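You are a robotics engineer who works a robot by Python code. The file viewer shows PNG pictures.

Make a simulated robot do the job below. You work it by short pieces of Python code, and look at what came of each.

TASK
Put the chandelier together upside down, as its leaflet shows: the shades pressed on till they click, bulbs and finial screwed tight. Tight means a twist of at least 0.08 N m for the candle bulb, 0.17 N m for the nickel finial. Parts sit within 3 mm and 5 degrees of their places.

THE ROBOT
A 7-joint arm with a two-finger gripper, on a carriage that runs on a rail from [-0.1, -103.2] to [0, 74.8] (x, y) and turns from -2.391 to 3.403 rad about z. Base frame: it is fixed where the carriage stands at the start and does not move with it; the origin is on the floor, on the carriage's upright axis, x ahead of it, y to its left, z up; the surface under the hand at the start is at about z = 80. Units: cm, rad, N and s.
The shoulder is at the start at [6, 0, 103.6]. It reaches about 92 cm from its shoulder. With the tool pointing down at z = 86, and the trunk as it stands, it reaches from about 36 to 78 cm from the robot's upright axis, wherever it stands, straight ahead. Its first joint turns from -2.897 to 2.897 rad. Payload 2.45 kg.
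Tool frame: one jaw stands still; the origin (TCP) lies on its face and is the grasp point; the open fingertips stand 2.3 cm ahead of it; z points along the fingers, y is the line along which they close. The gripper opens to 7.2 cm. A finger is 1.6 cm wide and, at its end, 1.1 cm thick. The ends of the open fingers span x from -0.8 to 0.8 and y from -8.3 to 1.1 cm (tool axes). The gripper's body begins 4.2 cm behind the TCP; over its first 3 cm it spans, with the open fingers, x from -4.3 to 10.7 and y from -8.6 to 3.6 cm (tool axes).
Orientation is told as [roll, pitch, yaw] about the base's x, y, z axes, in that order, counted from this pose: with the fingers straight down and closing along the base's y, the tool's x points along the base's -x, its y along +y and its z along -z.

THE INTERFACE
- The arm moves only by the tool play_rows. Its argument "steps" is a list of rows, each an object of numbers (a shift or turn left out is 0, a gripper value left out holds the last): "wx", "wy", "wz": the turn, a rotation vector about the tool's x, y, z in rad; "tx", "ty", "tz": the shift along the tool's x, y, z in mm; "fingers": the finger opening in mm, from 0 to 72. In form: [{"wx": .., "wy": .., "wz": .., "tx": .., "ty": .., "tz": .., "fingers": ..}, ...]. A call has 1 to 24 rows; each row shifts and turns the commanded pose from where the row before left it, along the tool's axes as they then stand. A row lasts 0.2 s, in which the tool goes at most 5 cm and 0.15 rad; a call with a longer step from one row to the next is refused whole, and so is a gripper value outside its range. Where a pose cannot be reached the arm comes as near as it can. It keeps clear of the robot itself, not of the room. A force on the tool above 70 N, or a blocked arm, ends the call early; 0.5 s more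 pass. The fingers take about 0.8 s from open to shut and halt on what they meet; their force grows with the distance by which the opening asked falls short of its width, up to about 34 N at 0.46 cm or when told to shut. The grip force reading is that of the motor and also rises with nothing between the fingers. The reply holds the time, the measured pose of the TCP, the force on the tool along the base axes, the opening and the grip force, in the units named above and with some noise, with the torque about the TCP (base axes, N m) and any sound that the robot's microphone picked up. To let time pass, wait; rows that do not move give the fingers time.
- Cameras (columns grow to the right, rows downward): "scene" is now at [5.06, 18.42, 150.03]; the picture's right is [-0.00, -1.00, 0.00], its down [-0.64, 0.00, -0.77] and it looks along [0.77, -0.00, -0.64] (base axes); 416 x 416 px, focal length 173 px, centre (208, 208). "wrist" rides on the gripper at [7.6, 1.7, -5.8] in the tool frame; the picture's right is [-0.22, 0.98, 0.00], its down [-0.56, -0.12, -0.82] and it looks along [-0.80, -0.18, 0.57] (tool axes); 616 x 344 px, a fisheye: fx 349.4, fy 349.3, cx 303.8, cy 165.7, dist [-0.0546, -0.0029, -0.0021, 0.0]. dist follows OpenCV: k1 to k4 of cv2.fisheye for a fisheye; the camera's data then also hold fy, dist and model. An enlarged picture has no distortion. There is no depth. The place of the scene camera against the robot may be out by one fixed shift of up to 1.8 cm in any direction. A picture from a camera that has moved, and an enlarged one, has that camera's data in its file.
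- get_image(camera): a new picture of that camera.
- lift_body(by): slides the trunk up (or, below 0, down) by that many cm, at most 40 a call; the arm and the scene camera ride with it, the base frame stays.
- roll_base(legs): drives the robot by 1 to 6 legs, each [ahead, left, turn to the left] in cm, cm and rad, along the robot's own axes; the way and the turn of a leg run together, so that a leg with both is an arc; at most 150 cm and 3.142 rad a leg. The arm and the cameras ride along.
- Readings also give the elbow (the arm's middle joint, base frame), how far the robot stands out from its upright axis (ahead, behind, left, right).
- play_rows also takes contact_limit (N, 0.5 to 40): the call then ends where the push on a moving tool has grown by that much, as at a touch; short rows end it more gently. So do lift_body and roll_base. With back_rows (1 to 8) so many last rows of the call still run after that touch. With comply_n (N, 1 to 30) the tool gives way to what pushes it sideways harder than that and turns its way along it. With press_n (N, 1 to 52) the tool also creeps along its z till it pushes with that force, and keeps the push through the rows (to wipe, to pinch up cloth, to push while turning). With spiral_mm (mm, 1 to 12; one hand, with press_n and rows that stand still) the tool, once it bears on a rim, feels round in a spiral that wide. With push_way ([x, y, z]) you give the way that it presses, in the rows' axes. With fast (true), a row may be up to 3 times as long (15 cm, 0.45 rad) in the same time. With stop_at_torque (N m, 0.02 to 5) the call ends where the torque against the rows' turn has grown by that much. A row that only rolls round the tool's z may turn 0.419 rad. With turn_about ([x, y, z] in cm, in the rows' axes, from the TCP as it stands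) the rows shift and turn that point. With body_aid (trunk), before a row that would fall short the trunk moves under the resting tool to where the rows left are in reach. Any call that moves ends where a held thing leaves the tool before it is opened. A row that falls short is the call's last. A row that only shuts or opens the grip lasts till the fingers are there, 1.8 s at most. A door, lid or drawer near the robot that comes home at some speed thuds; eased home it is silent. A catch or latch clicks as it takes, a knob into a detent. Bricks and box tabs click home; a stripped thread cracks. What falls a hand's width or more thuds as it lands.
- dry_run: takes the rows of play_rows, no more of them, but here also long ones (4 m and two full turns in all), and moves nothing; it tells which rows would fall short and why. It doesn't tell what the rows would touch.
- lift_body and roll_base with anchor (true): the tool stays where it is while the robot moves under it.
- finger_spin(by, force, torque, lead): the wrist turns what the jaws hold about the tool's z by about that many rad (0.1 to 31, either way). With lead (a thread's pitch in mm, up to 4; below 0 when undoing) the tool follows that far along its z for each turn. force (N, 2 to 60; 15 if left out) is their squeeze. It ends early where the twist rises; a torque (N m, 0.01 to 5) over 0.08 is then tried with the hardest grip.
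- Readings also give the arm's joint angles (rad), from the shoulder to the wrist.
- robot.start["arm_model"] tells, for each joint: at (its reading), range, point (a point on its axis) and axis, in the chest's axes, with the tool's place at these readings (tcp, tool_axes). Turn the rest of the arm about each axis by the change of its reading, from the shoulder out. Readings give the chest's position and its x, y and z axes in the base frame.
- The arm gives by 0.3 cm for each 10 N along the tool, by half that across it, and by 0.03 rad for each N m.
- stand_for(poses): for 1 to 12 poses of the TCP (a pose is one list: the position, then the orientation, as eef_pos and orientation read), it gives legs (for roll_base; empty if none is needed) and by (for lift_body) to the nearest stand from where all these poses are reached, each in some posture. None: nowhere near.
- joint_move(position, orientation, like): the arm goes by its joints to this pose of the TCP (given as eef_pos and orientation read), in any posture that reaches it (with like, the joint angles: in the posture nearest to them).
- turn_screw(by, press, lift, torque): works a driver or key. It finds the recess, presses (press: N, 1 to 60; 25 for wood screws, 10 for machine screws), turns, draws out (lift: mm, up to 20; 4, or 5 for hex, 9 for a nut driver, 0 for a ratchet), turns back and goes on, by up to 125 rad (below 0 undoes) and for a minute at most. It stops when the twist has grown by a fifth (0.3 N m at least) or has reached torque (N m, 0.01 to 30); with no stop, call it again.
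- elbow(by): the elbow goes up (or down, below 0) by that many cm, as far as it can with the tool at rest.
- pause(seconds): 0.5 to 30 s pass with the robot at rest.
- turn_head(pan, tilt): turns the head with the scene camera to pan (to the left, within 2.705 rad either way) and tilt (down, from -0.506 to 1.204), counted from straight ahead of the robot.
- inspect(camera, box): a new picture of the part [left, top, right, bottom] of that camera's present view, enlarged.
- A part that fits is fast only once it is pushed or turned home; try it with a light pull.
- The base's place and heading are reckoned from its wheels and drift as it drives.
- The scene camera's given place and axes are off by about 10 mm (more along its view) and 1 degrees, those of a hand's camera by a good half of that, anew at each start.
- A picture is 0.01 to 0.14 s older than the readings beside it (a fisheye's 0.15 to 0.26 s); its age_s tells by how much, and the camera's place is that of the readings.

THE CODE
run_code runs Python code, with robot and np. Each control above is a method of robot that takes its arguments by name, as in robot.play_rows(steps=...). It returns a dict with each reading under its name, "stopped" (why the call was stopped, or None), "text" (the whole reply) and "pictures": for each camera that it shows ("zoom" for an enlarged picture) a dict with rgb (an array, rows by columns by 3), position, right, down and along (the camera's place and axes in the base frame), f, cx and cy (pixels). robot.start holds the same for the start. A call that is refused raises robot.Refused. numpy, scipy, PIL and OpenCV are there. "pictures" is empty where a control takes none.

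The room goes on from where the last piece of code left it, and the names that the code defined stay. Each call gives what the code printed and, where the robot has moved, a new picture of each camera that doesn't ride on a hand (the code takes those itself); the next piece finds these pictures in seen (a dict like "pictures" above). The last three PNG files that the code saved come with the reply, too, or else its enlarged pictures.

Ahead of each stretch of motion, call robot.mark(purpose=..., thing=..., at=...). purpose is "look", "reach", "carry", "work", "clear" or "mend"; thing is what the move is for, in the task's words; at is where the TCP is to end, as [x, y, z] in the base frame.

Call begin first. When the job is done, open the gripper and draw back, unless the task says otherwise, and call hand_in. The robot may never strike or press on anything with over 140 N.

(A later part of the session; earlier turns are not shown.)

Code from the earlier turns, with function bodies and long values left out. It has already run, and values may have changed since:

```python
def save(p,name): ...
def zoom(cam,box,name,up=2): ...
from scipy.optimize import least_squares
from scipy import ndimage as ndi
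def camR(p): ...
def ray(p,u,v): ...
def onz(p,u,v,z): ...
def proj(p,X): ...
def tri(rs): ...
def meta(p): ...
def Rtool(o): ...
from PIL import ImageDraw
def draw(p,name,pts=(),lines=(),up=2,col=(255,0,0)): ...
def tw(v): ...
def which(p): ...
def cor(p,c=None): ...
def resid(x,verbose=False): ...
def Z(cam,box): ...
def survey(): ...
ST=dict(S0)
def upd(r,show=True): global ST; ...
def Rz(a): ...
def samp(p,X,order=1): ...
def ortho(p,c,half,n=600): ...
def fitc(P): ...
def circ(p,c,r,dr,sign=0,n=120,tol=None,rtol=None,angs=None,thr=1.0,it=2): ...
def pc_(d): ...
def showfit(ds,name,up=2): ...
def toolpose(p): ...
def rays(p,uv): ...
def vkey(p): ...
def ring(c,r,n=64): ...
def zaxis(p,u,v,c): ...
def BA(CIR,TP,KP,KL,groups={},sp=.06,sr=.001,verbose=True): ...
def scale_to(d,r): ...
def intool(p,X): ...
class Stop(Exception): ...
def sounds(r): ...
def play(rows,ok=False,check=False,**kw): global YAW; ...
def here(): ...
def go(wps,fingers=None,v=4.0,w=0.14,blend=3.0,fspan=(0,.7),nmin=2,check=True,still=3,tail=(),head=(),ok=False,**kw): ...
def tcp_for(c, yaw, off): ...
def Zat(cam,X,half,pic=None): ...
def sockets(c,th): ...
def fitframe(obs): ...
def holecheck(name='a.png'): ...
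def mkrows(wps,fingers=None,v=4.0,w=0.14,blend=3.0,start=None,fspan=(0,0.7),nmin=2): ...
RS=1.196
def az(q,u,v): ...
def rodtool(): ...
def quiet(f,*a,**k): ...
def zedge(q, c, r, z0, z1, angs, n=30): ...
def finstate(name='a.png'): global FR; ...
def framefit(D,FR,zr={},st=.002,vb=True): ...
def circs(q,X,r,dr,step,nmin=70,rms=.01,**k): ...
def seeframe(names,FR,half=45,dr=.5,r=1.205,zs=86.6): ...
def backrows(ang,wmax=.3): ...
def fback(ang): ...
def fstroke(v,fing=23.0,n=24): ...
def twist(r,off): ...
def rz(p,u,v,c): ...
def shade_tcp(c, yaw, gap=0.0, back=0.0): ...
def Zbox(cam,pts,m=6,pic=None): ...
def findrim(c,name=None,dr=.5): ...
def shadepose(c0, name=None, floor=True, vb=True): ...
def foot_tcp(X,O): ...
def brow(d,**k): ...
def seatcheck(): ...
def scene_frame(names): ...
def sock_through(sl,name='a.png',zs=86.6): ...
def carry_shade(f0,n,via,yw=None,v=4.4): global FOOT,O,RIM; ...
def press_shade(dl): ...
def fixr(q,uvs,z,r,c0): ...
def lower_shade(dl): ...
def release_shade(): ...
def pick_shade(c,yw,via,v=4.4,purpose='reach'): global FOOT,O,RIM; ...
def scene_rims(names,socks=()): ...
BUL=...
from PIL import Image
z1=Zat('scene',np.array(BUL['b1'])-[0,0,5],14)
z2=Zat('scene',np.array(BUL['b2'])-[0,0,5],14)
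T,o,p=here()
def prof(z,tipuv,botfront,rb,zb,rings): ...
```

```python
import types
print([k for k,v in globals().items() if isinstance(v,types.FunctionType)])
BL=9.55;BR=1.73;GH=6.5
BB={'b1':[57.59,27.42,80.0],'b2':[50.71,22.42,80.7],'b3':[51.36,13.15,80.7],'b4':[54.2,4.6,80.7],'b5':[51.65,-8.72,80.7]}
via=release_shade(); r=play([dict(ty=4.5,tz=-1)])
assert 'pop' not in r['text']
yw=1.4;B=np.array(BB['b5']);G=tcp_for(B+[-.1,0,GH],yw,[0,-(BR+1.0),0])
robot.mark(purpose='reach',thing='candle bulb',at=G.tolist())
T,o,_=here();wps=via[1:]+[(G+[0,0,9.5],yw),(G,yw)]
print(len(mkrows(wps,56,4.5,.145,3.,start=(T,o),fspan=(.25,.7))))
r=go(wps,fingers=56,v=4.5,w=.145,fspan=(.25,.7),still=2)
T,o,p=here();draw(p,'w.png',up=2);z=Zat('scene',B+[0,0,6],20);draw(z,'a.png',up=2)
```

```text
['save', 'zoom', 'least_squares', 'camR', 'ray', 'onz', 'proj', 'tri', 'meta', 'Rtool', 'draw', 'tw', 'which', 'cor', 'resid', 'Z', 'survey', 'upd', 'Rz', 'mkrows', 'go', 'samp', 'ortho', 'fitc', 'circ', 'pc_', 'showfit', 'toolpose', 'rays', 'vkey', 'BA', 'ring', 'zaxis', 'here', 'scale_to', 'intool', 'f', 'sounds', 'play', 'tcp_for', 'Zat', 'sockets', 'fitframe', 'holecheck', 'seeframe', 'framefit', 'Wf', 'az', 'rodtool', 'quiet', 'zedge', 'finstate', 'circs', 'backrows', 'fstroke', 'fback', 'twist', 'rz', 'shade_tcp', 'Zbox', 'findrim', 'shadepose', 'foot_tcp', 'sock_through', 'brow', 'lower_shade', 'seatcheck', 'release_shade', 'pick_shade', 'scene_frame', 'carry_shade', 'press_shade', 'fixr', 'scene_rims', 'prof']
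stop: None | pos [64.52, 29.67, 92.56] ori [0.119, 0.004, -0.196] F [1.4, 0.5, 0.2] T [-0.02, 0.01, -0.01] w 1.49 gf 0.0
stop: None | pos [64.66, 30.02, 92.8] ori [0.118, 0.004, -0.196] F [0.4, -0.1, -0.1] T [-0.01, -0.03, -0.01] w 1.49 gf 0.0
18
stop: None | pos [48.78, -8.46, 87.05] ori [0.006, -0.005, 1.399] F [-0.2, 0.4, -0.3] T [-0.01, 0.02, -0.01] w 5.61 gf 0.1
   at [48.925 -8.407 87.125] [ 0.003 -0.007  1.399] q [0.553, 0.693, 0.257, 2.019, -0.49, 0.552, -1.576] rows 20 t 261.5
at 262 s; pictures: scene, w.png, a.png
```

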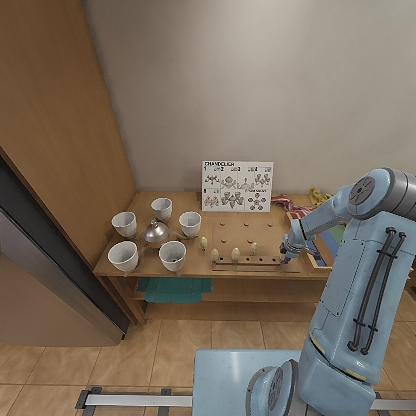

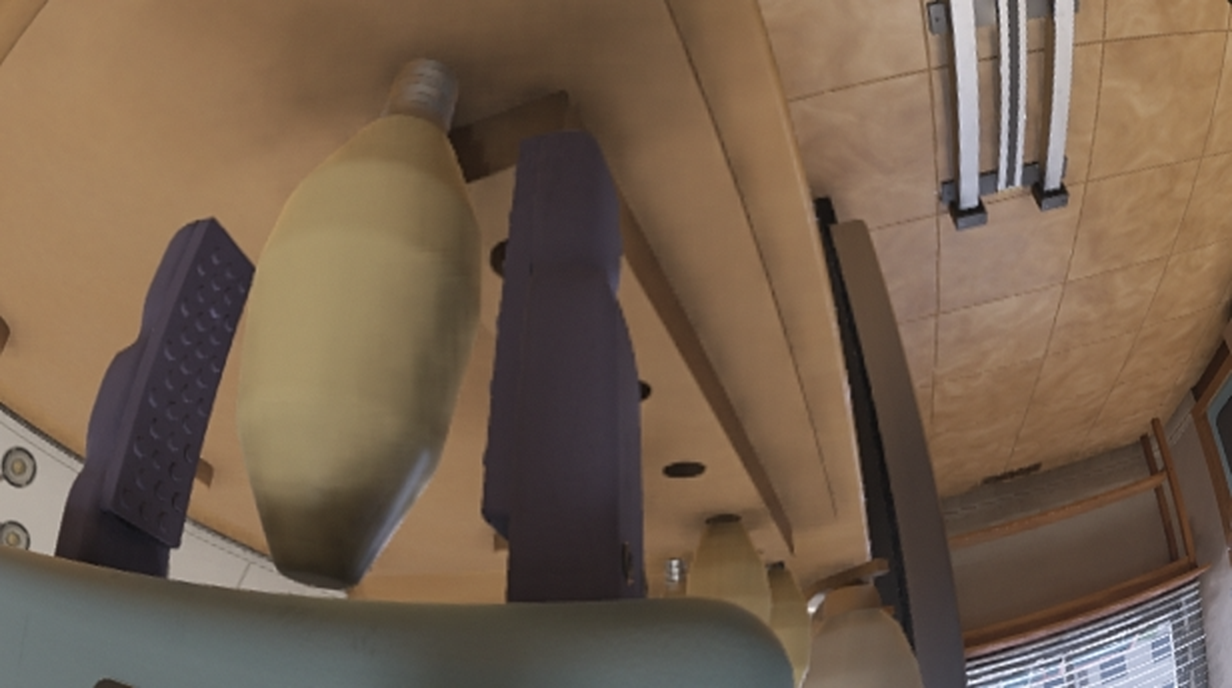

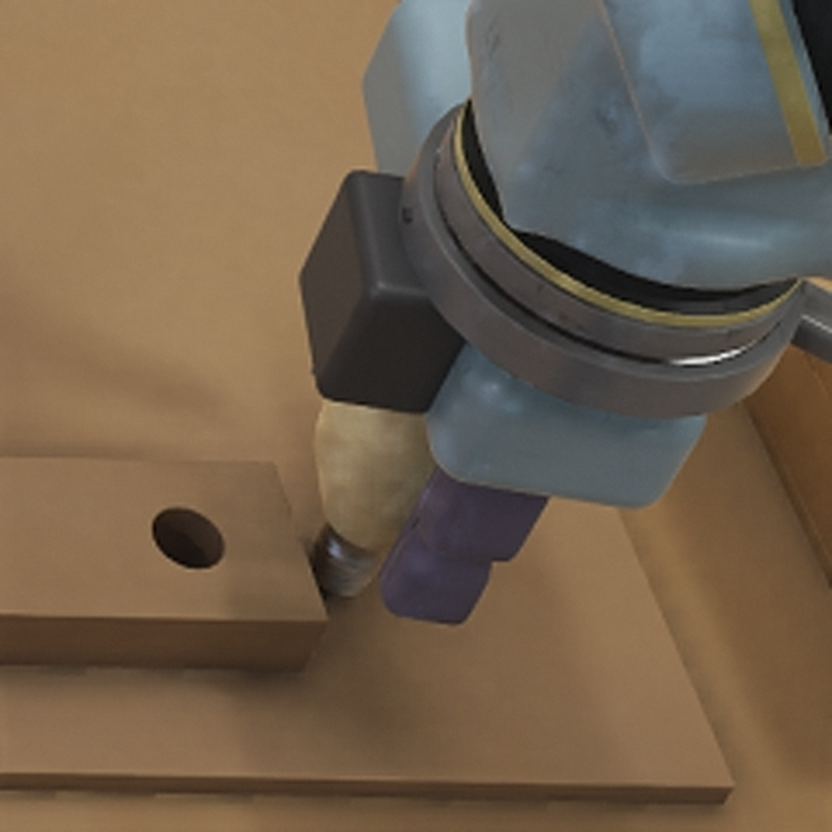

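```python
q=Z('wrist',[105,20,255,305]);print(q['rgb'].shape,q['f']);draw(q,'a.png',up=3)
qb=Z('wrist',[180,20,245,75]);draw(qb,'b.png',up=2)
```

```text
(616, 616, 3) 600.8
at 262 s; pictures: a.png, b.png
```

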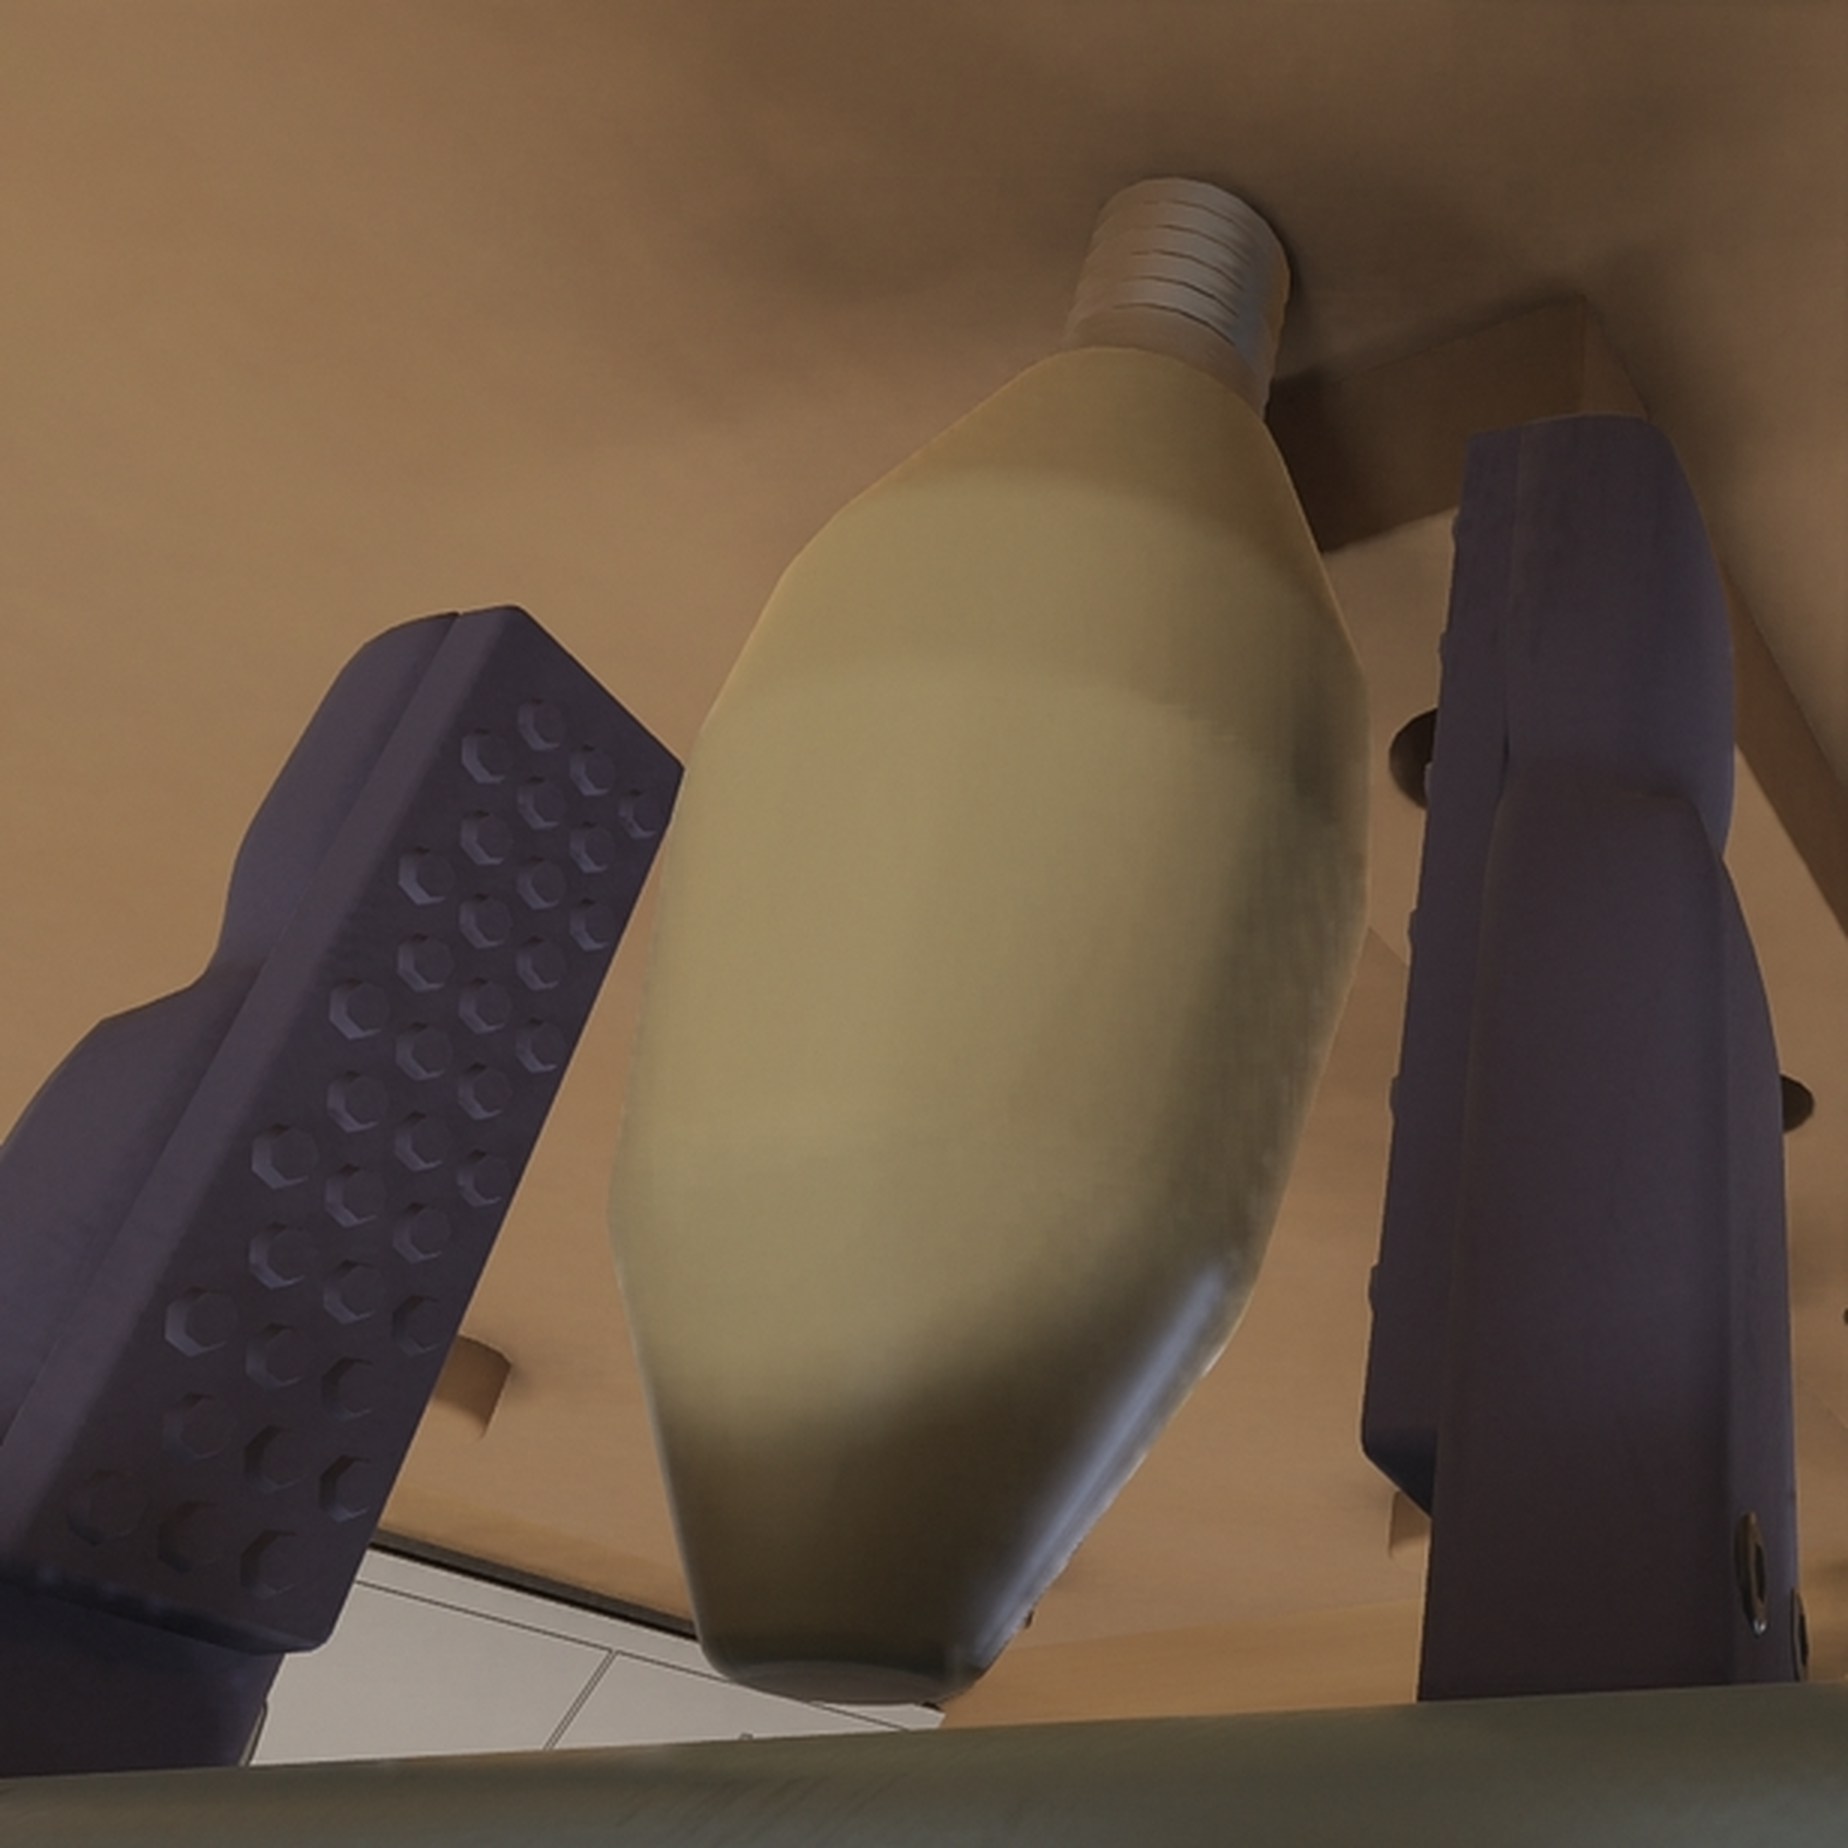

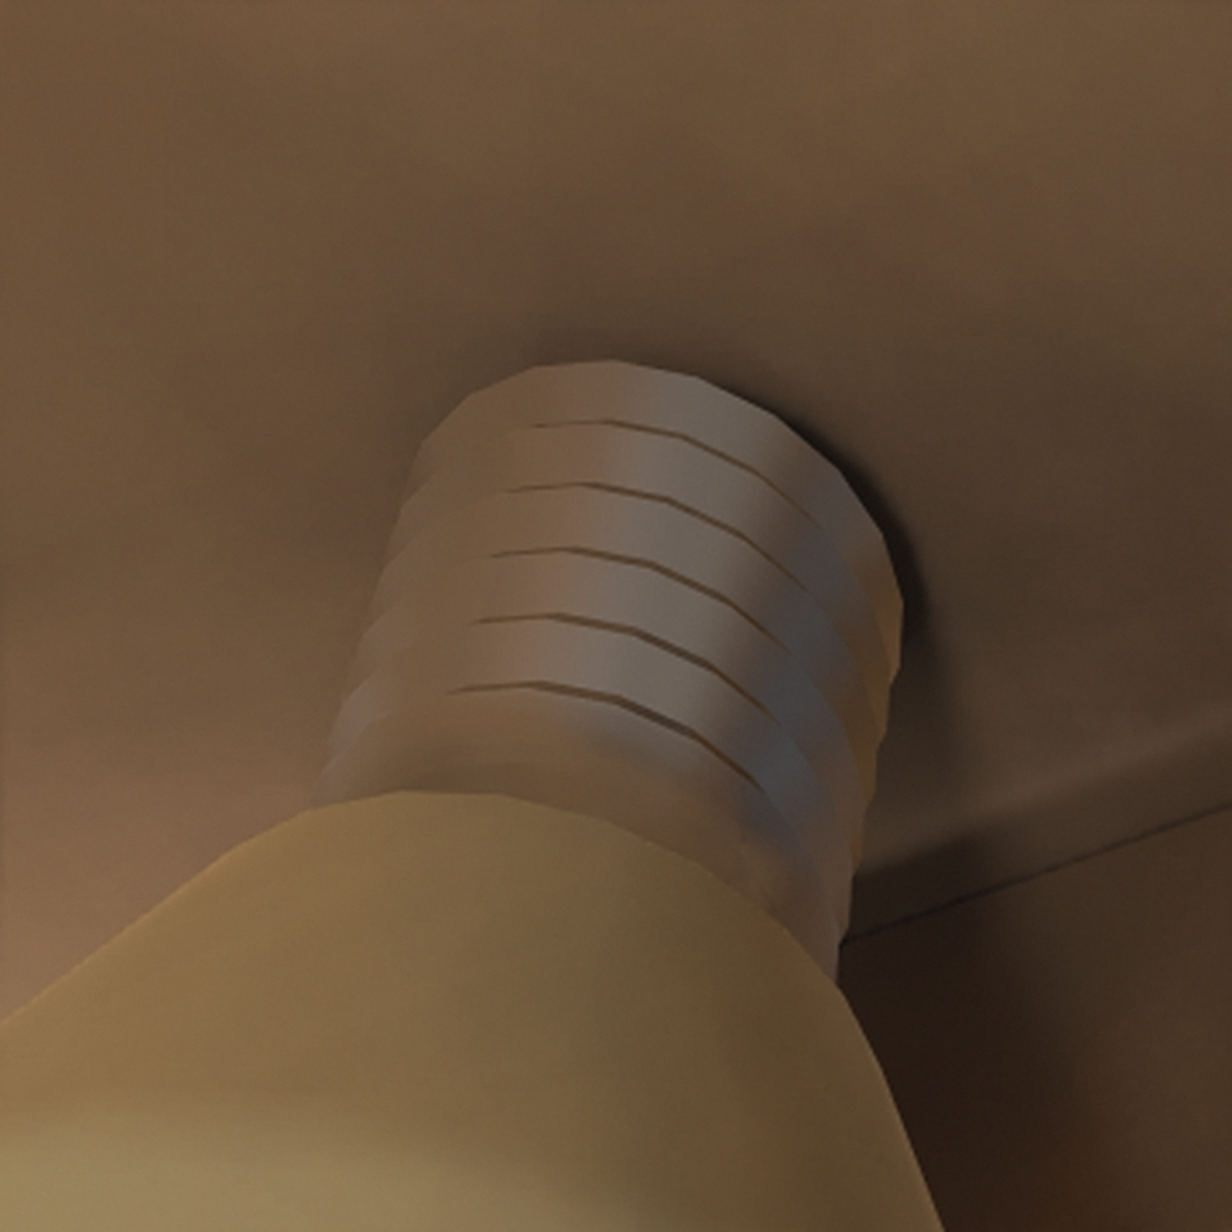

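```python
def tray_(q,u,v):
    o,d=ray(cor(q),u,v);T,R=toolpose(q);return R.T@(o-T),R.T@d
sil=[(1020,372),(950,428),(880,480),(840,512),(785,572),(745,648),(705,725),(686,768),(665,865),(645,985),(625,1110),(609,1205),(622,1290),(650,1420),(680,1560),(700,1640),(718,1672),(1266,420),(1290,475),(1322,555),(1350,635),(1366,685),(1370,800),(1367,925),(1335,1040),(1295,1160),(1255,1275),(1228,1345),(1150,1455),(1060,1580),(990,1665),(800,1699),(880,1705)]
rg={0:[(1064,350),(1100,346),(1150,350),(1200,367),(1240,393)],1:[(900,478),(1000,470),(1100,482),(1200,520)],2:[(760,695),(850,662),(950,657),(1050,668),(1150,700)]}
bs=[(422,443),(468,394),(535,367),(613,359),(697,376),(775,414),(840,468),(883,533),(904,600)]
C=tray_(q,0,0)[0];print(C)
Ds=np.array([tray_(q,u/3,v/3)[1] for u,v in sil]);Dr={k:np.array([tray_(q,u/3,v/3)[1] for u,v in L]) for k,L in rg.items()};Db=np.array([tray_(qb,u/2,v/2)[1] for u,v in bs])
def bframe(P):
    # P: x,y,z of widest ring centre in tool frame, tilt of the axis (toward base) in x and y
    ax=np.array([P[3],P[4],1.]);ax/=np.linalg.norm(ax);e1=np.cross([0,1,0],ax);e1/=np.linalg.norm(e1);return np.array(P[:3]),np.c_[e1,np.cross(ax,e1),ax]
def rad_at(P,D,s):
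    c,M=bframe(P);o=M.T@(C-c);d=D@M;t=(np.atleast_1d(s)[None,:]-o[2])/d[:,2:3];return np.hypot(o[0]+t*d[:,0:1],o[1]+t*d[:,1:2])
def silres(P,D,S,Rr):
    ss=np.unique(np.r_[np.linspace(S[0],S[-1],300),S]);e=(rad_at(P,D,ss)-np.interp(ss,S,Rr)).min(1);return e
def res(x):
    P=x[:5];S=np.array([x[5],x[6],0,x[7],x[8]]);Rr=np.array([x[9],x[10],1.75,x[11],x[12]])
    return np.r_[silres(P,Ds,S,Rr),rad_at(P,Dr[0],S[4])[:,0]-Rr[4],.5*(rad_at(P,Dr[1],S[3])[:,0]-Rr[3]),.5*(rad_at(P,Dr[2],0)[:,0]-1.75),rad_at(P,Db,x[13])[:,0]-x[14],(P[3:5]-vt[:2])*10]
vt=toolpose(q)[1].T@[0,0,-1];print('vertical in tool',vt)
s=least_squares(res,np.r_[0,-2.73,.95,0,0,-4,-2.2,1.35,3.4,.5,1.39,1.62,.8,5.5,.7]);print(s.x,np.abs(s.fun).max(),s.fun.std());print(s.fun.round(2))
T,R=toolpose(q);c,M=bframe(s.x);print('ring',T+R@c,'base ring',T+R@(c+M[:,2]*s.x[13]))
```

```text
[ 6.445  2.428 -5.207]
vertical in tool [ 0.007 -0.003  1.   ]
[-0.374 -2.618  0.631  0.007 -0.005 -4.029 -2.31   1.391  3.379  0.508  1.382  1.643  0.917  5.488  0.688] 0.02962888110889461 0.008375807067270931
[ 0.   -0.01  0.   -0.    0.01  0.01  0.   -0.01  0.01  0.01  0.    0.   -0.01 -0.    0.01  0.   -0.03  0.01 -0.01  0.01 -0.   -0.01 -0.01 -0.01
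  0.01  0.   -0.01 -0.    0.01  0.02 -0.    0.    0.   -0.   -0.01 -0.    0.    0.01  0.02  0.    0.   -0.01 -0.01  0.    0.    0.01 -0.    0.
  0.   -0.    0.   -0.   -0.    0.   -0.   -0.    0.01 -0.01]
ring [51.567 -8.482 86.487] base ring [51.573 -8.487 80.999]
at 262 s; pictures: none, as the robot has not moved
```

```python
from scipy.spatial import ConvexHull
x=s.x;BS=np.array([x[5],x[6],0,x[7],x[8]]);BRr=np.array([x[9],x[10],1.75,x[11],x[12]]);BASE_S,BASE_R=x[13],x[14];P0=x[:5].copy()
def bring(q,P,s_,r_,n=72):
    T,R=toolpose(q);c,M=bframe(P);a=np.linspace(0,2*np.pi,n);return T+(c+np.c_[r_*np.cos(a),r_*np.sin(a),np.full(n,s_)]@M.T)@R.T
def outline(q,P,n=220):
    uv=proj(cor(q),np.vstack([bring(q,P,a,b) for a,b in zip(BS,BRr)]));h=uv[ConvexHull(uv).vertices];h=np.vstack([h,h[:1]]);L=np.r_[0,np.cumsum(np.linalg.norm(np.diff(h,axis=0),axis=1))]
    t=np.linspace(0,L[-1],n,endpoint=False);U=np.c_[np.interp(t,L,h[:,0]),np.interp(t,L,h[:,1])];d=np.roll(U,-1,0)-np.roll(U,1,0);N=np.c_[d[:,1],-d[:,0]];return U,N/np.linalg.norm(N,axis=1)[:,None]
def bulbfit(P,name='a.png',ws=(14,8,4,2.5),q=None,vert=0.,search=.3):
    if q is None: q=Z('wrist',[105,20,290,305])
    im=ndi.gaussian_filter(np.asarray(q['rgb']).astype(float),(1,1,0));Y=im.mean(2)+8
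    F=np.stack([np.log(Y)*.6,(im[...,0]-im[...,1])/Y*2,(im[...,1]-im[...,2])/Y*2],-1);Gy,Gx=np.gradient(F,axis=(0,1));P=np.array(P,float);vt=toolpose(q)[1].T@[0,0,-1]
    def gm(X,N,Gx=Gx,Gy=Gy):
        cc=[X[...,1]-.5,X[...,0]-.5];return np.sqrt(sum((ndi.map_coordinates(Gx[...,k],cc,order=1)*N[...,0]+ndi.map_coordinates(Gy[...,k],cc,order=1)*N[...,1])**2 for k in range(3)))
    def vis(U):
        D=np.array([tray_(q,*u)[1] for u in U]);a=np.arctan2(-D[:,1],-D[:,0]);return a>np.radians(24.3)
    if search>0:
        G2=[ndi.gaussian_filter(g,(2,2,0)) for g in (Gx,Gy)];best=(-1,P);m=vis(outline(q,P,80)[0])
        for dy in np.arange(-search*1.5,search*1.5+.01,.075):
            for dz in np.arange(-search*1.5,search*1.5+.01,.15):
                for dr in (-search*.7,0,search*.7):
                    Pn=P+[-.67*dr,dy-.45*dr,dz+.58*dr,0,0];U,N=outline(q,Pn,80);sc=np.minimum(gm(U,N,*G2),.04)[m].mean()
                    if sc>best[0]: best=(sc,Pn)
        P=best[1]
    for w in ws:
        U,N=outline(q,P);t=np.arange(-w,w+.01,.25);X=U[:,None]+N[:,None]*t[None,:,None];g=gm(X,N[:,None])*np.exp(-.5*(t/w)**2);j=g.argmax(1);E=X[np.arange(len(U)),j]
        m=(g.max(1)>.02)&(j>0)&(j<len(t)-1)&vis(E)&vis(U);E=E[m];D=np.array([tray_(q,*e)[1] for e in E])
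        so=least_squares(lambda P:np.r_[silres(P,D,BS,BRr),(P[3:5]-vt[:2])*vert],P,loss='cauchy',f_scale=.015);P=so.x
    ok=np.abs(so.fun[:-2])<.03;T,R=toolpose(q);c,M=bframe(P)
    print('bulb in tool',P.round(3),'n',ok.sum(),'/',len(ok),'| ring',(T+R@c).round(2),'lean(base dir) deg',np.degrees((R@M[:,2])[:2]).round(2))
    if name:
        I=Image.fromarray(np.asarray(q['rgb']).astype(np.uint8)).resize((1232,1232),Image.LANCZOS);d=ImageDraw.Draw(I)
        for e,k in zip(E*2,ok): d.ellipse([e[0]-1.5,e[1]-1.5,e[0]+1.5,e[1]+1.5],fill=(0,255,0) if k else (255,0,0))
        for e in proj(cor(q),bring(q,P,BASE_S,BASE_R,24))*2: d.point(tuple(e),fill=(0,255,255))
        I.save(name)
    return P,q
P,_=bulbfit([0,-2.73,.7,0,0],'b.png')
def bgrip(P,fing=32.0,z=None):
    dx,dy=(np.array(P[:2])-[-.06,-1.77])*10;dz=0 if z is None else (P[2]-z)*10
    return play([dict(tx=dx*.6,ty=dy*.6,tz=dz,fingers=41),dict(tx=dx*.4,ty=dy*.4),{},dict(fingers=fing),{}])
assert np.abs(P[:3]-P0[:3]).max()<.08
r=bgrip(P0)
PH,q=bulbfit([-.06,-1.75,.63,0,0],search=.1)
```

```text
bulb in tool [-0.366 -2.622  0.627  0.003 -0.01 ] n 214 / 219 | ring [51.57 -8.49 86.49] lean(base dir) deg [0.4  0.16]
stop: None | pos [49.8, -8.17, 87.06] ori [0.005, -0.005, 1.409] F [-0.3, 0.0, 0.2] T [0.0, 0.01, 0.0] w 3.33 gf 11.3
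bulb in tool [ 0.021 -1.751  0.64  -0.01   0.   ] n 160 / 161 | ring [51.53 -8.55 86.6 ] lean(base dir) deg [-0.09  0.97]
at 263 s; pictures: scene, b.png, a.png
```

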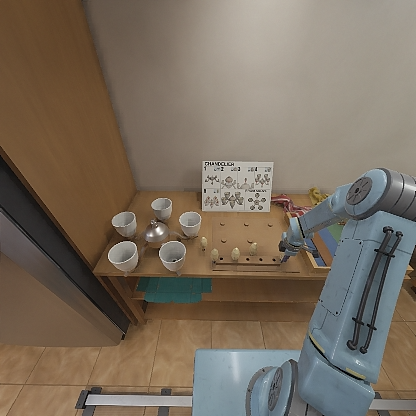

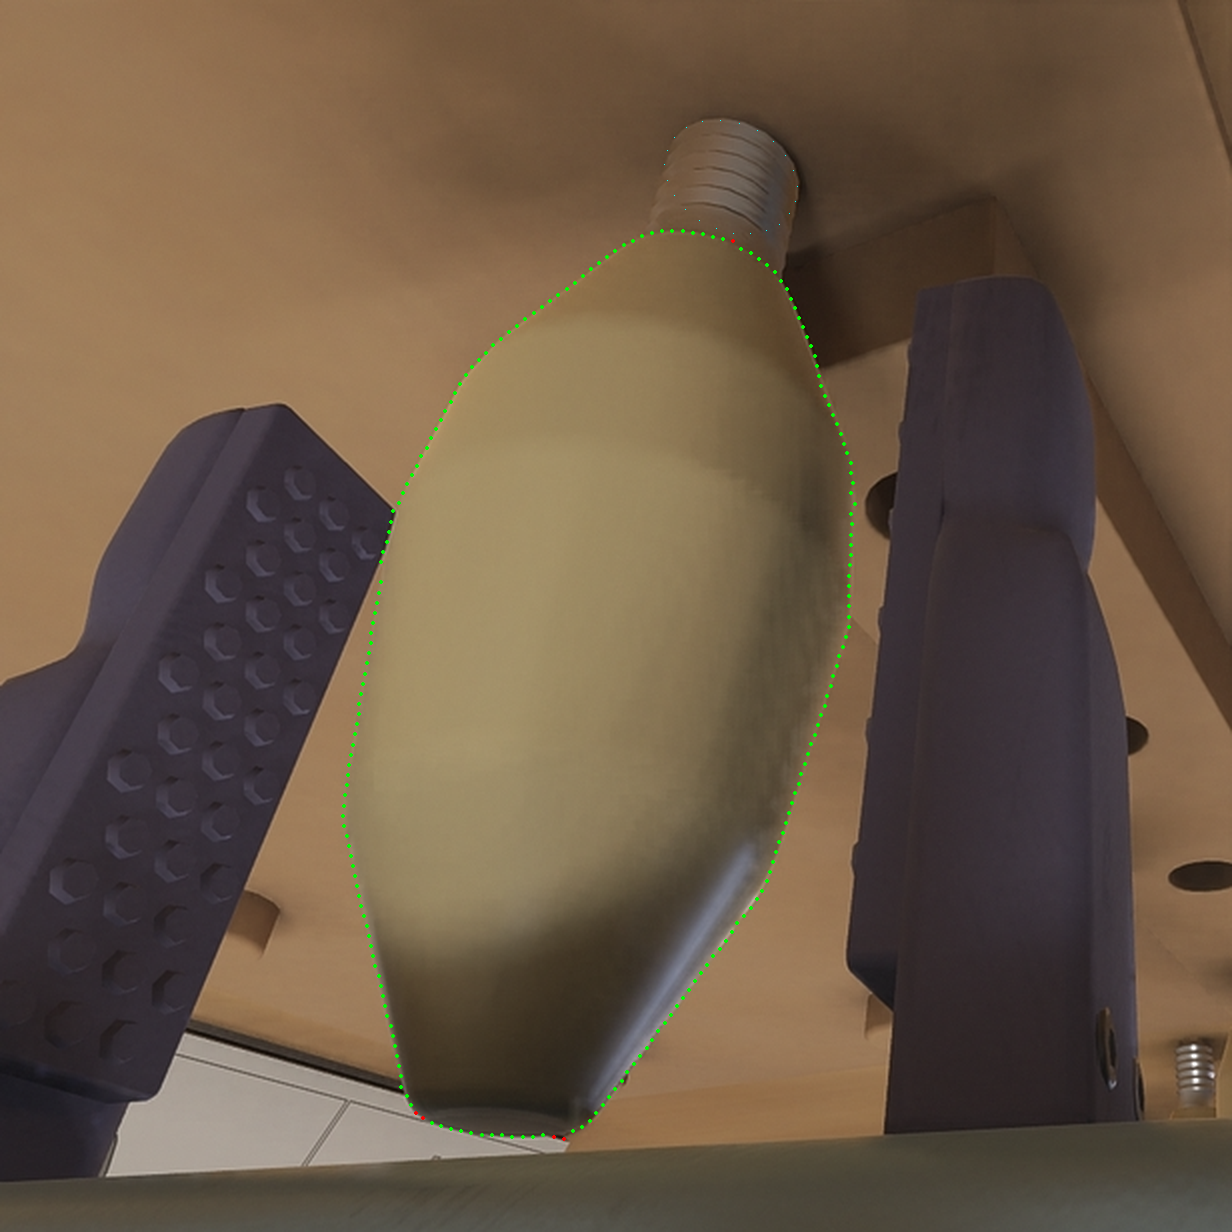

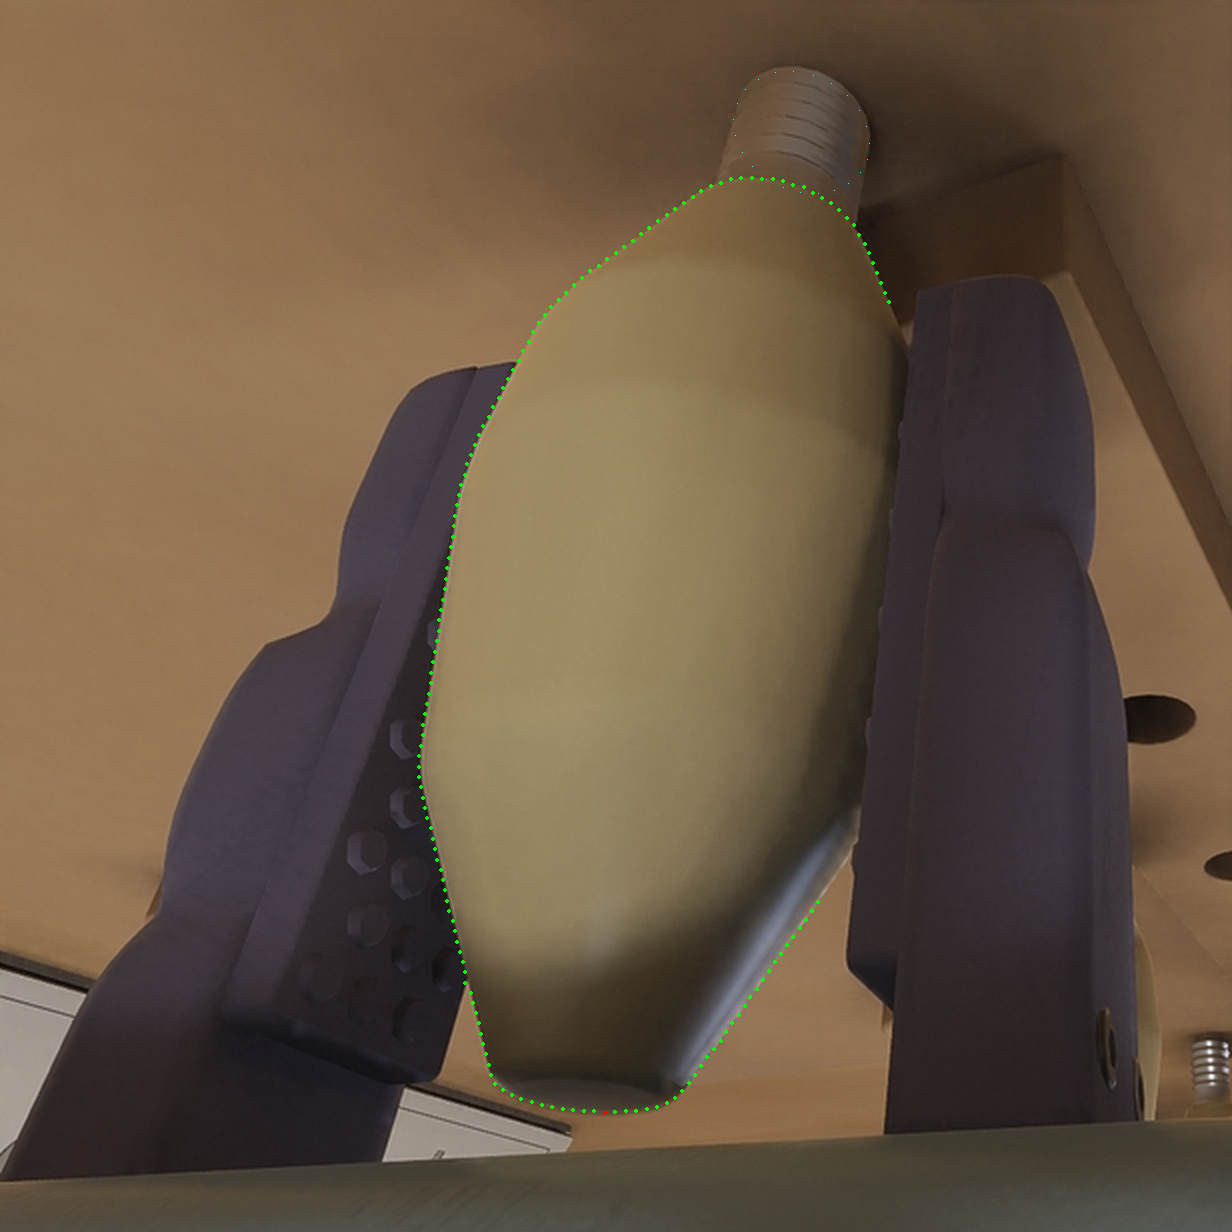

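```python
SK={'F':[76.25,49.9],'L':[64.35,65.35],'NL':[46.15,58.75],'NR':[46.65,39.5],'R':[65.35,34.0]}
def bbase(P): c,M=bframe(P);return c+M[:,2]*BASE_S
def carry_bulb(nm,P,y1,via=(),zc=95.3,v=4.6,gap=1.5,dry=False):
    T,o,_=here();off=bbase(P);B=T+Rtool(o)@off;y0=o[2];S=np.r_[SK[nm],86.6];yy=lambda f:y0+(y1-y0)*f
    pts=[(B+[0,0,4.5],yy(0)),(np.r_[B[:2],zc-1.5],yy(.15))]+[(np.array(a),yy(f)) for a,f in via]+[(np.r_[S[:2],zc+1.],yy(.93)),(S+[0,0,gap],y1)]
    wps=[(tcp_for(a,y,off),y) for a,y in pts];print('rows',len(mkrows(wps,None,v,.147,3.,start=(T,o))))
    if dry: return wps
    robot.mark(purpose='carry',thing='candle bulb',at=(wps[-1][0]-[0,0,gap+.5]).tolist())
    return go(wps,v=v,w=.147,still=2)
r=carry_bulb('R',PH,3.4,via=[([62.5,24,96.3],.75)])
PH,q=bulbfit(PH,search=0,ws=(8,4,2.5));qs=Z('wrist',[205,0,290,45]);draw(cor(qs),'b.png',lines=[ring(np.r_[SK['R'],86.6],RS)])
print(ST["joints allow a turn about the tool's z of"])
```

```text
rows 18
stop: None | pos [65.73, 32.23, 94.1] ori [0.002, 0.0, -2.887] F [-0.1, 0.1, -1.1] T [-0.04, 0.01, 0.01] w 3.33 gf 11.8
   at [65.875 32.126 94.09 ] [0.001 0.002 3.395] q [-0.059, 1.025, 0.712, 1.169, -1.047, 1.379, -3.011] rows 20 t 267.3
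bulb in tool [ 0.011 -1.76   0.651 -0.011 -0.   ] n 161 / 161 | ring [65.45 33.83 93.44] lean(base dir) deg [-0.45 -0.16]
[6.283, 0.0]
at 267 s; pictures: scene, a.png, b.png
```

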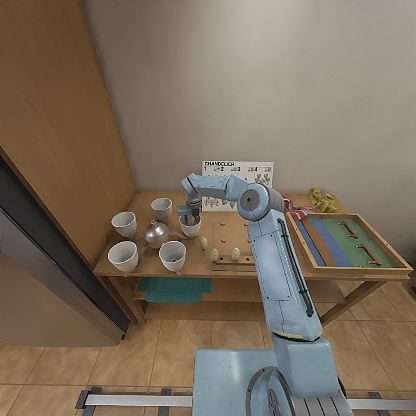

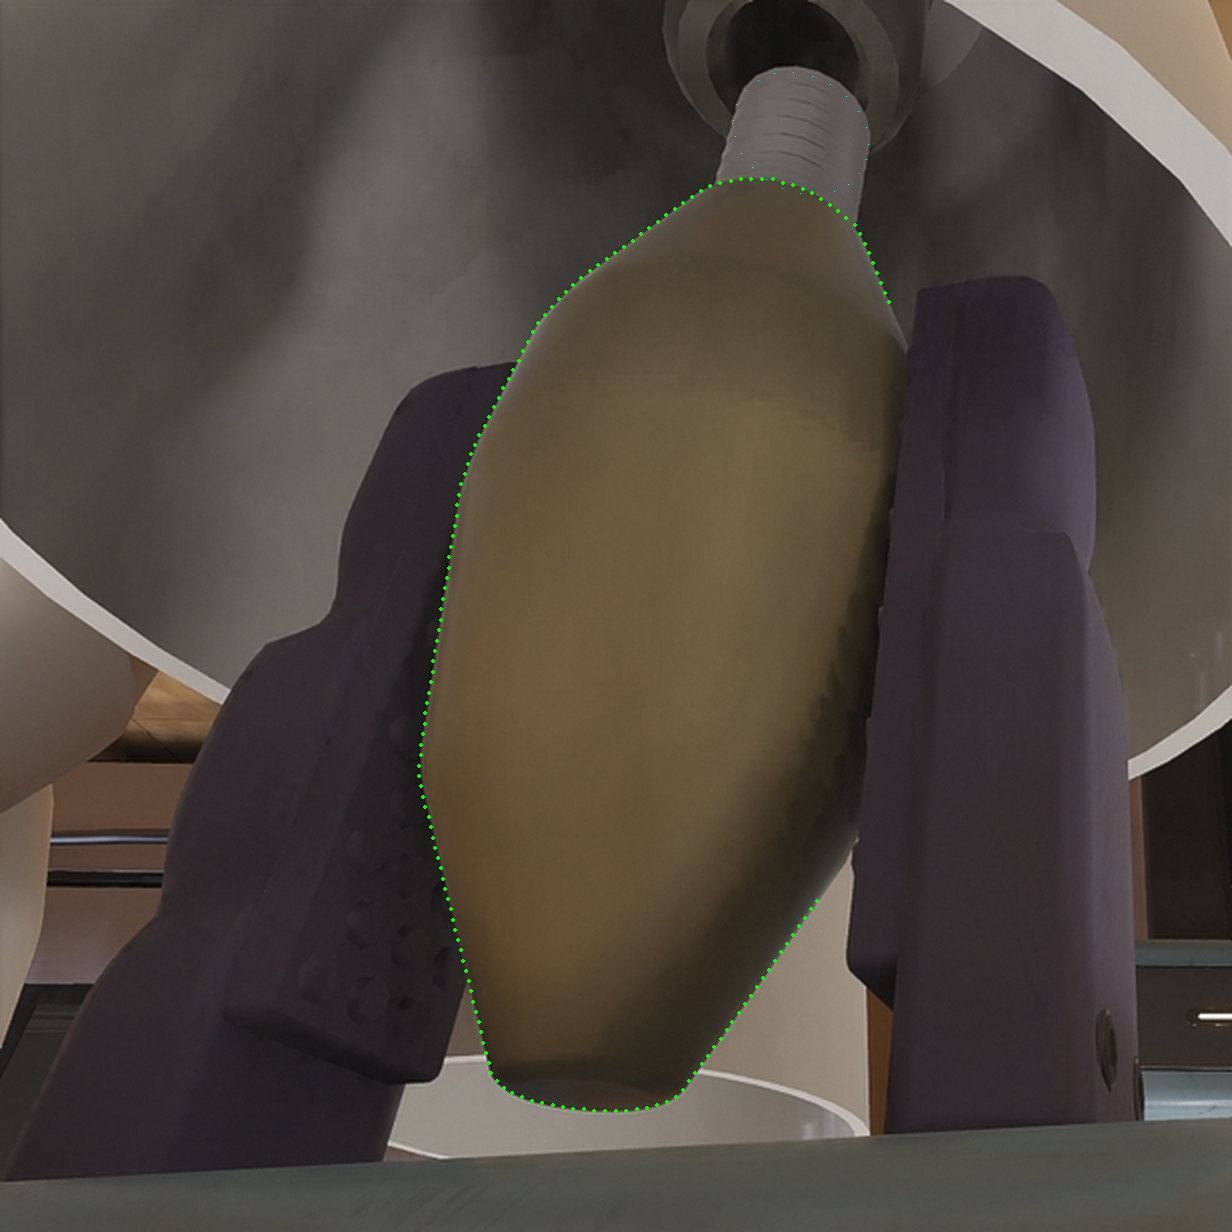

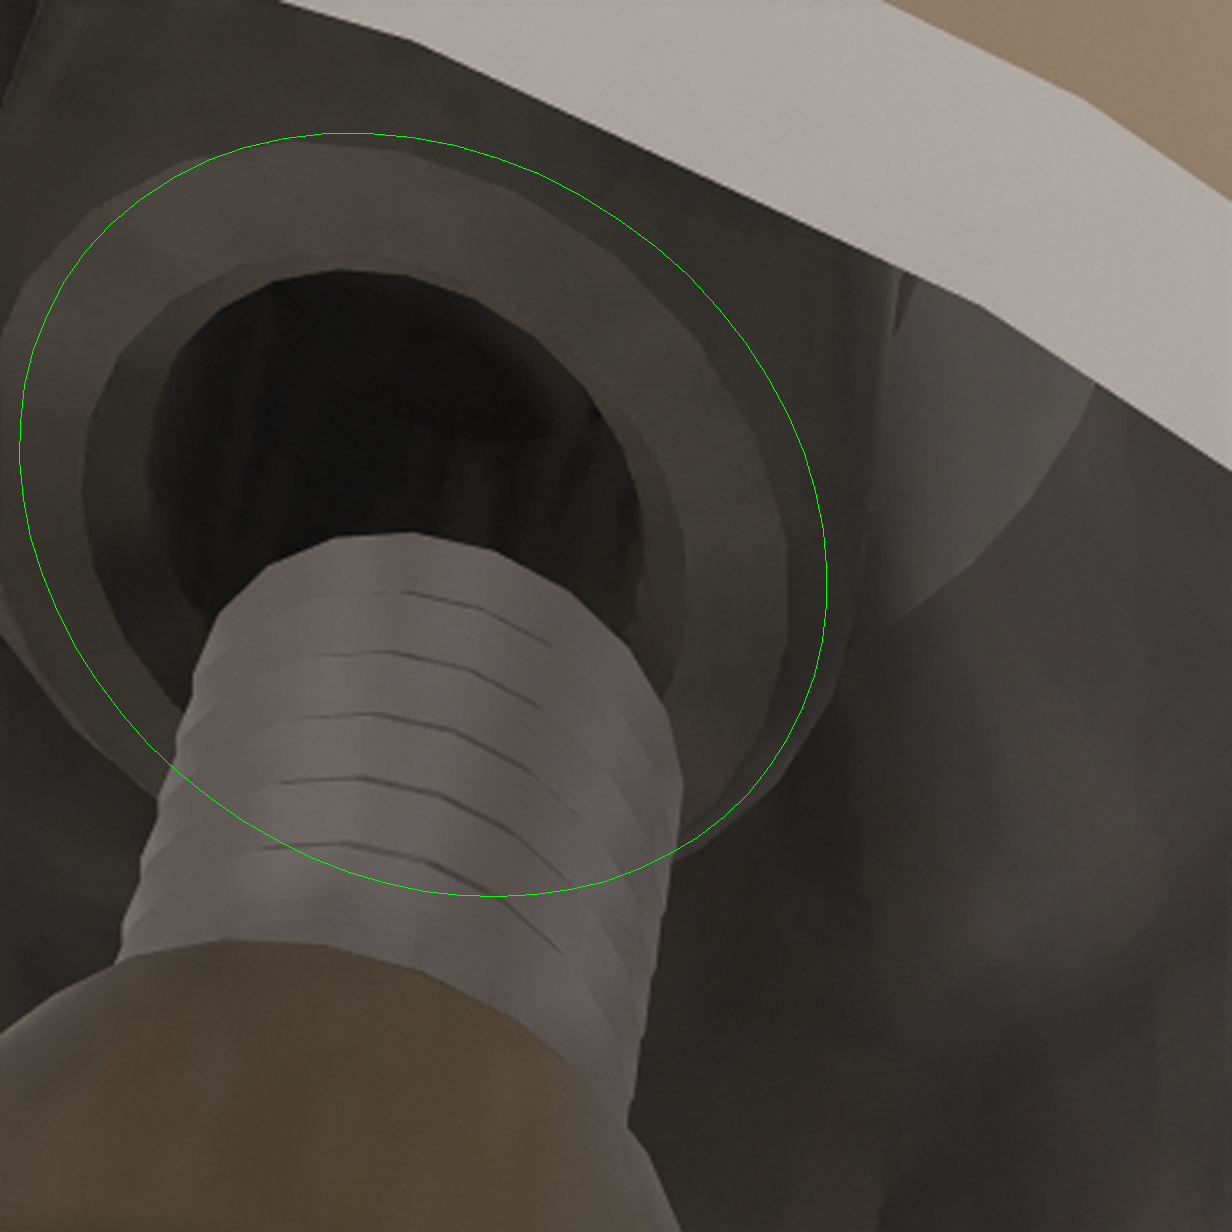

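```python
def sockfit(nm,P,name='b.png',span=125):
    q=Z('wrist',[190,0,285,50]);X=np.r_[SK[nm],86.6];cp=cor(q)['position'];a0=np.degrees(np.arctan2(*(cp-X)[1::-1]));T,R=toolpose(q)
    d=circs(q,X,RS,.14,.18,nmin=85,rms=.008,sign=0,rtol=.04,angs=(a0-span,a0+span),thr=.5);S=scale_to(d,RS);v=R.T@(S-T)
    print('socket',S,'n',d['n'],'r',round(d['r'],3),'in tool',v,'base',bbase(P),'delta',v-bbase(P))
    if name: showfit([d],name)
    return v
for i in range(3): SV=sockfit('R',PH)
```

```text
socket [65.334 34.122 86.634] n 117 r 1.199 in tool [-0.041 -2.078  7.453] base [-0.047 -1.762  6.138] delta [ 0.007 -0.315  1.315]
socket [65.332 34.123 86.63 ] n 117 r 1.199 in tool [-0.042 -2.079  7.457] base [-0.047 -1.762  6.138] delta [ 0.005 -0.317  1.319]
socket [65.334 34.123 86.634] n 116 r 1.199 in tool [-0.04  -2.078  7.453] base [-0.047 -1.762  6.138] delta [ 0.007 -0.315  1.315]
at 267 s; pictures: b.png
```

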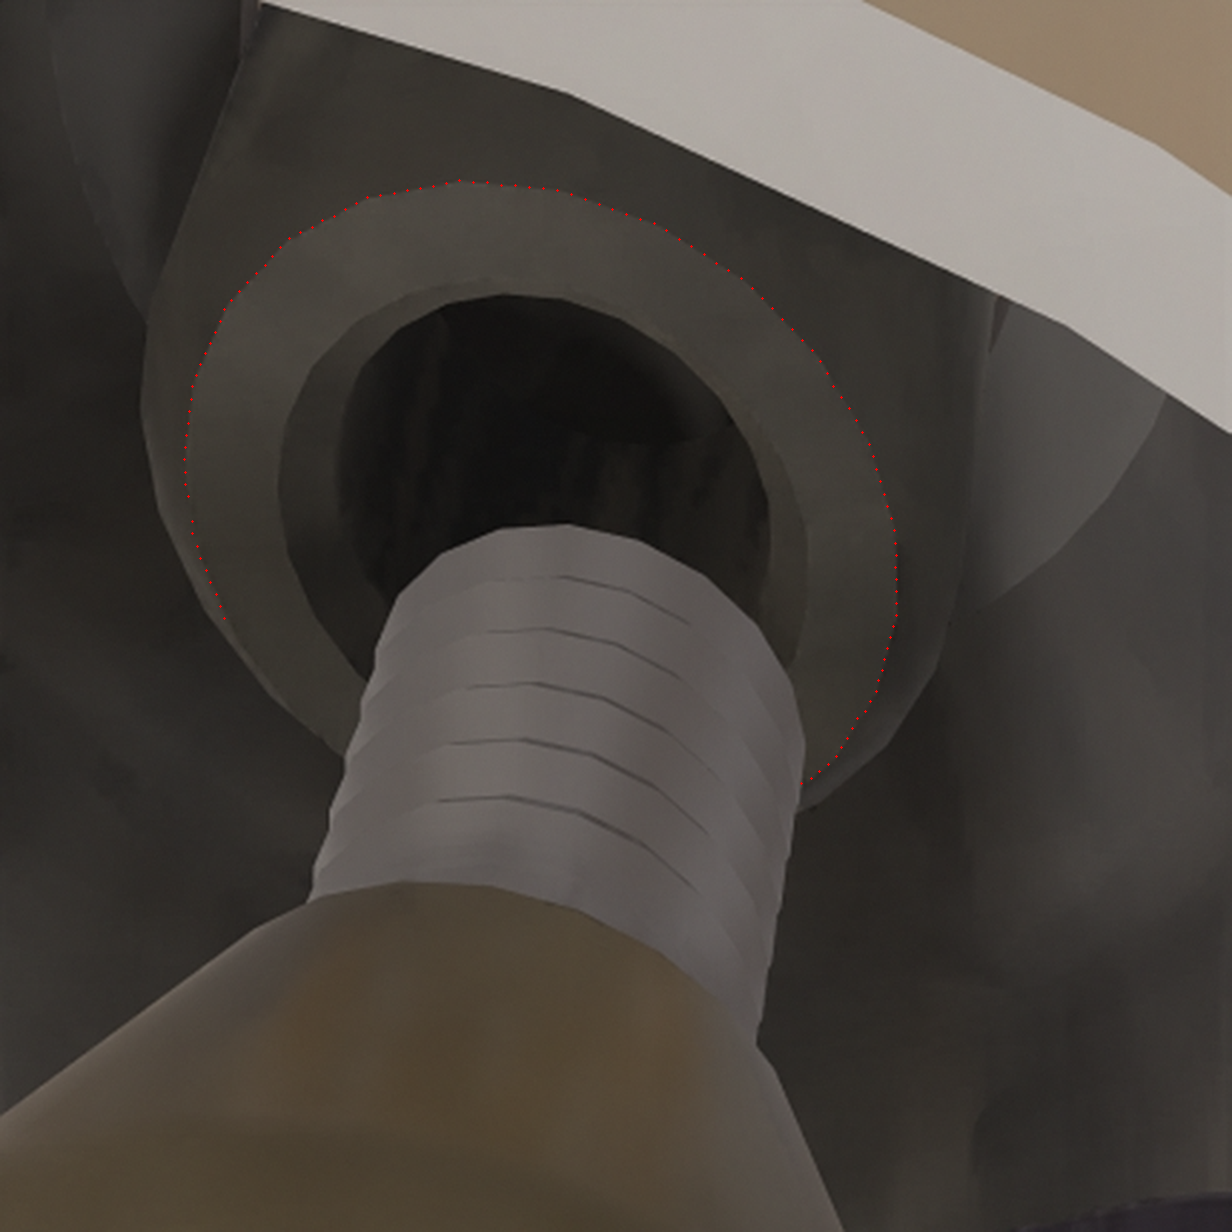

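```python
def insert(SV,P,depth=1.6,step=1.5):
    d=(SV-bbase(P))*10;T0=here()[0]
    rows=[dict(tx=d[0]*.7,ty=d[1]*.7,tz=(d[2]-3)*.35),dict(tx=d[0]*.3,ty=d[1]*.3,tz=(d[2]-3)*.4),dict(tz=(d[2]-3)*.25)]+[dict(tz=step)]*int(round((3+depth*10)/step))
    r=play(rows,ok=True,contact_limit=2.5);T=here()[0];print('depth in socket',(T0[2]-T[2])-d[2]/10);return r
r=insert(SV,PH)
PH,q=bulbfit(PH,search=0,ws=(8,4,2.5));SV=sockfit('R',PH,span=105)
```

```text
stop: stopped in row 11: the force on the tool changed by as much as was asked; the commanded pose now lies on the row's line, as far along as the tool got | pos [65.97, 32.36, 91.95] ori [0.003, 0.0, -2.887] F [0.6, -1.4, -1.6] T [-0.03, 0.02, 0.01] w 3.33 gf 10.7
depth in socket 0.8487975534707157
bulb in tool [-0.037 -1.727  0.621 -0.029 -0.02 ] n 141 / 142 | ring [65.38 34.18 91.3 ] lean(base dir) deg [-1.71  0.58]
socket [58.874 38.432 77.095] n 33 r 0.629 in tool [-5.308 -7.511 14.796] base [-0.196 -1.837  6.106] delta [-5.112 -5.674  8.69 ]
at 270 s; pictures: scene, a.png, b.png
```

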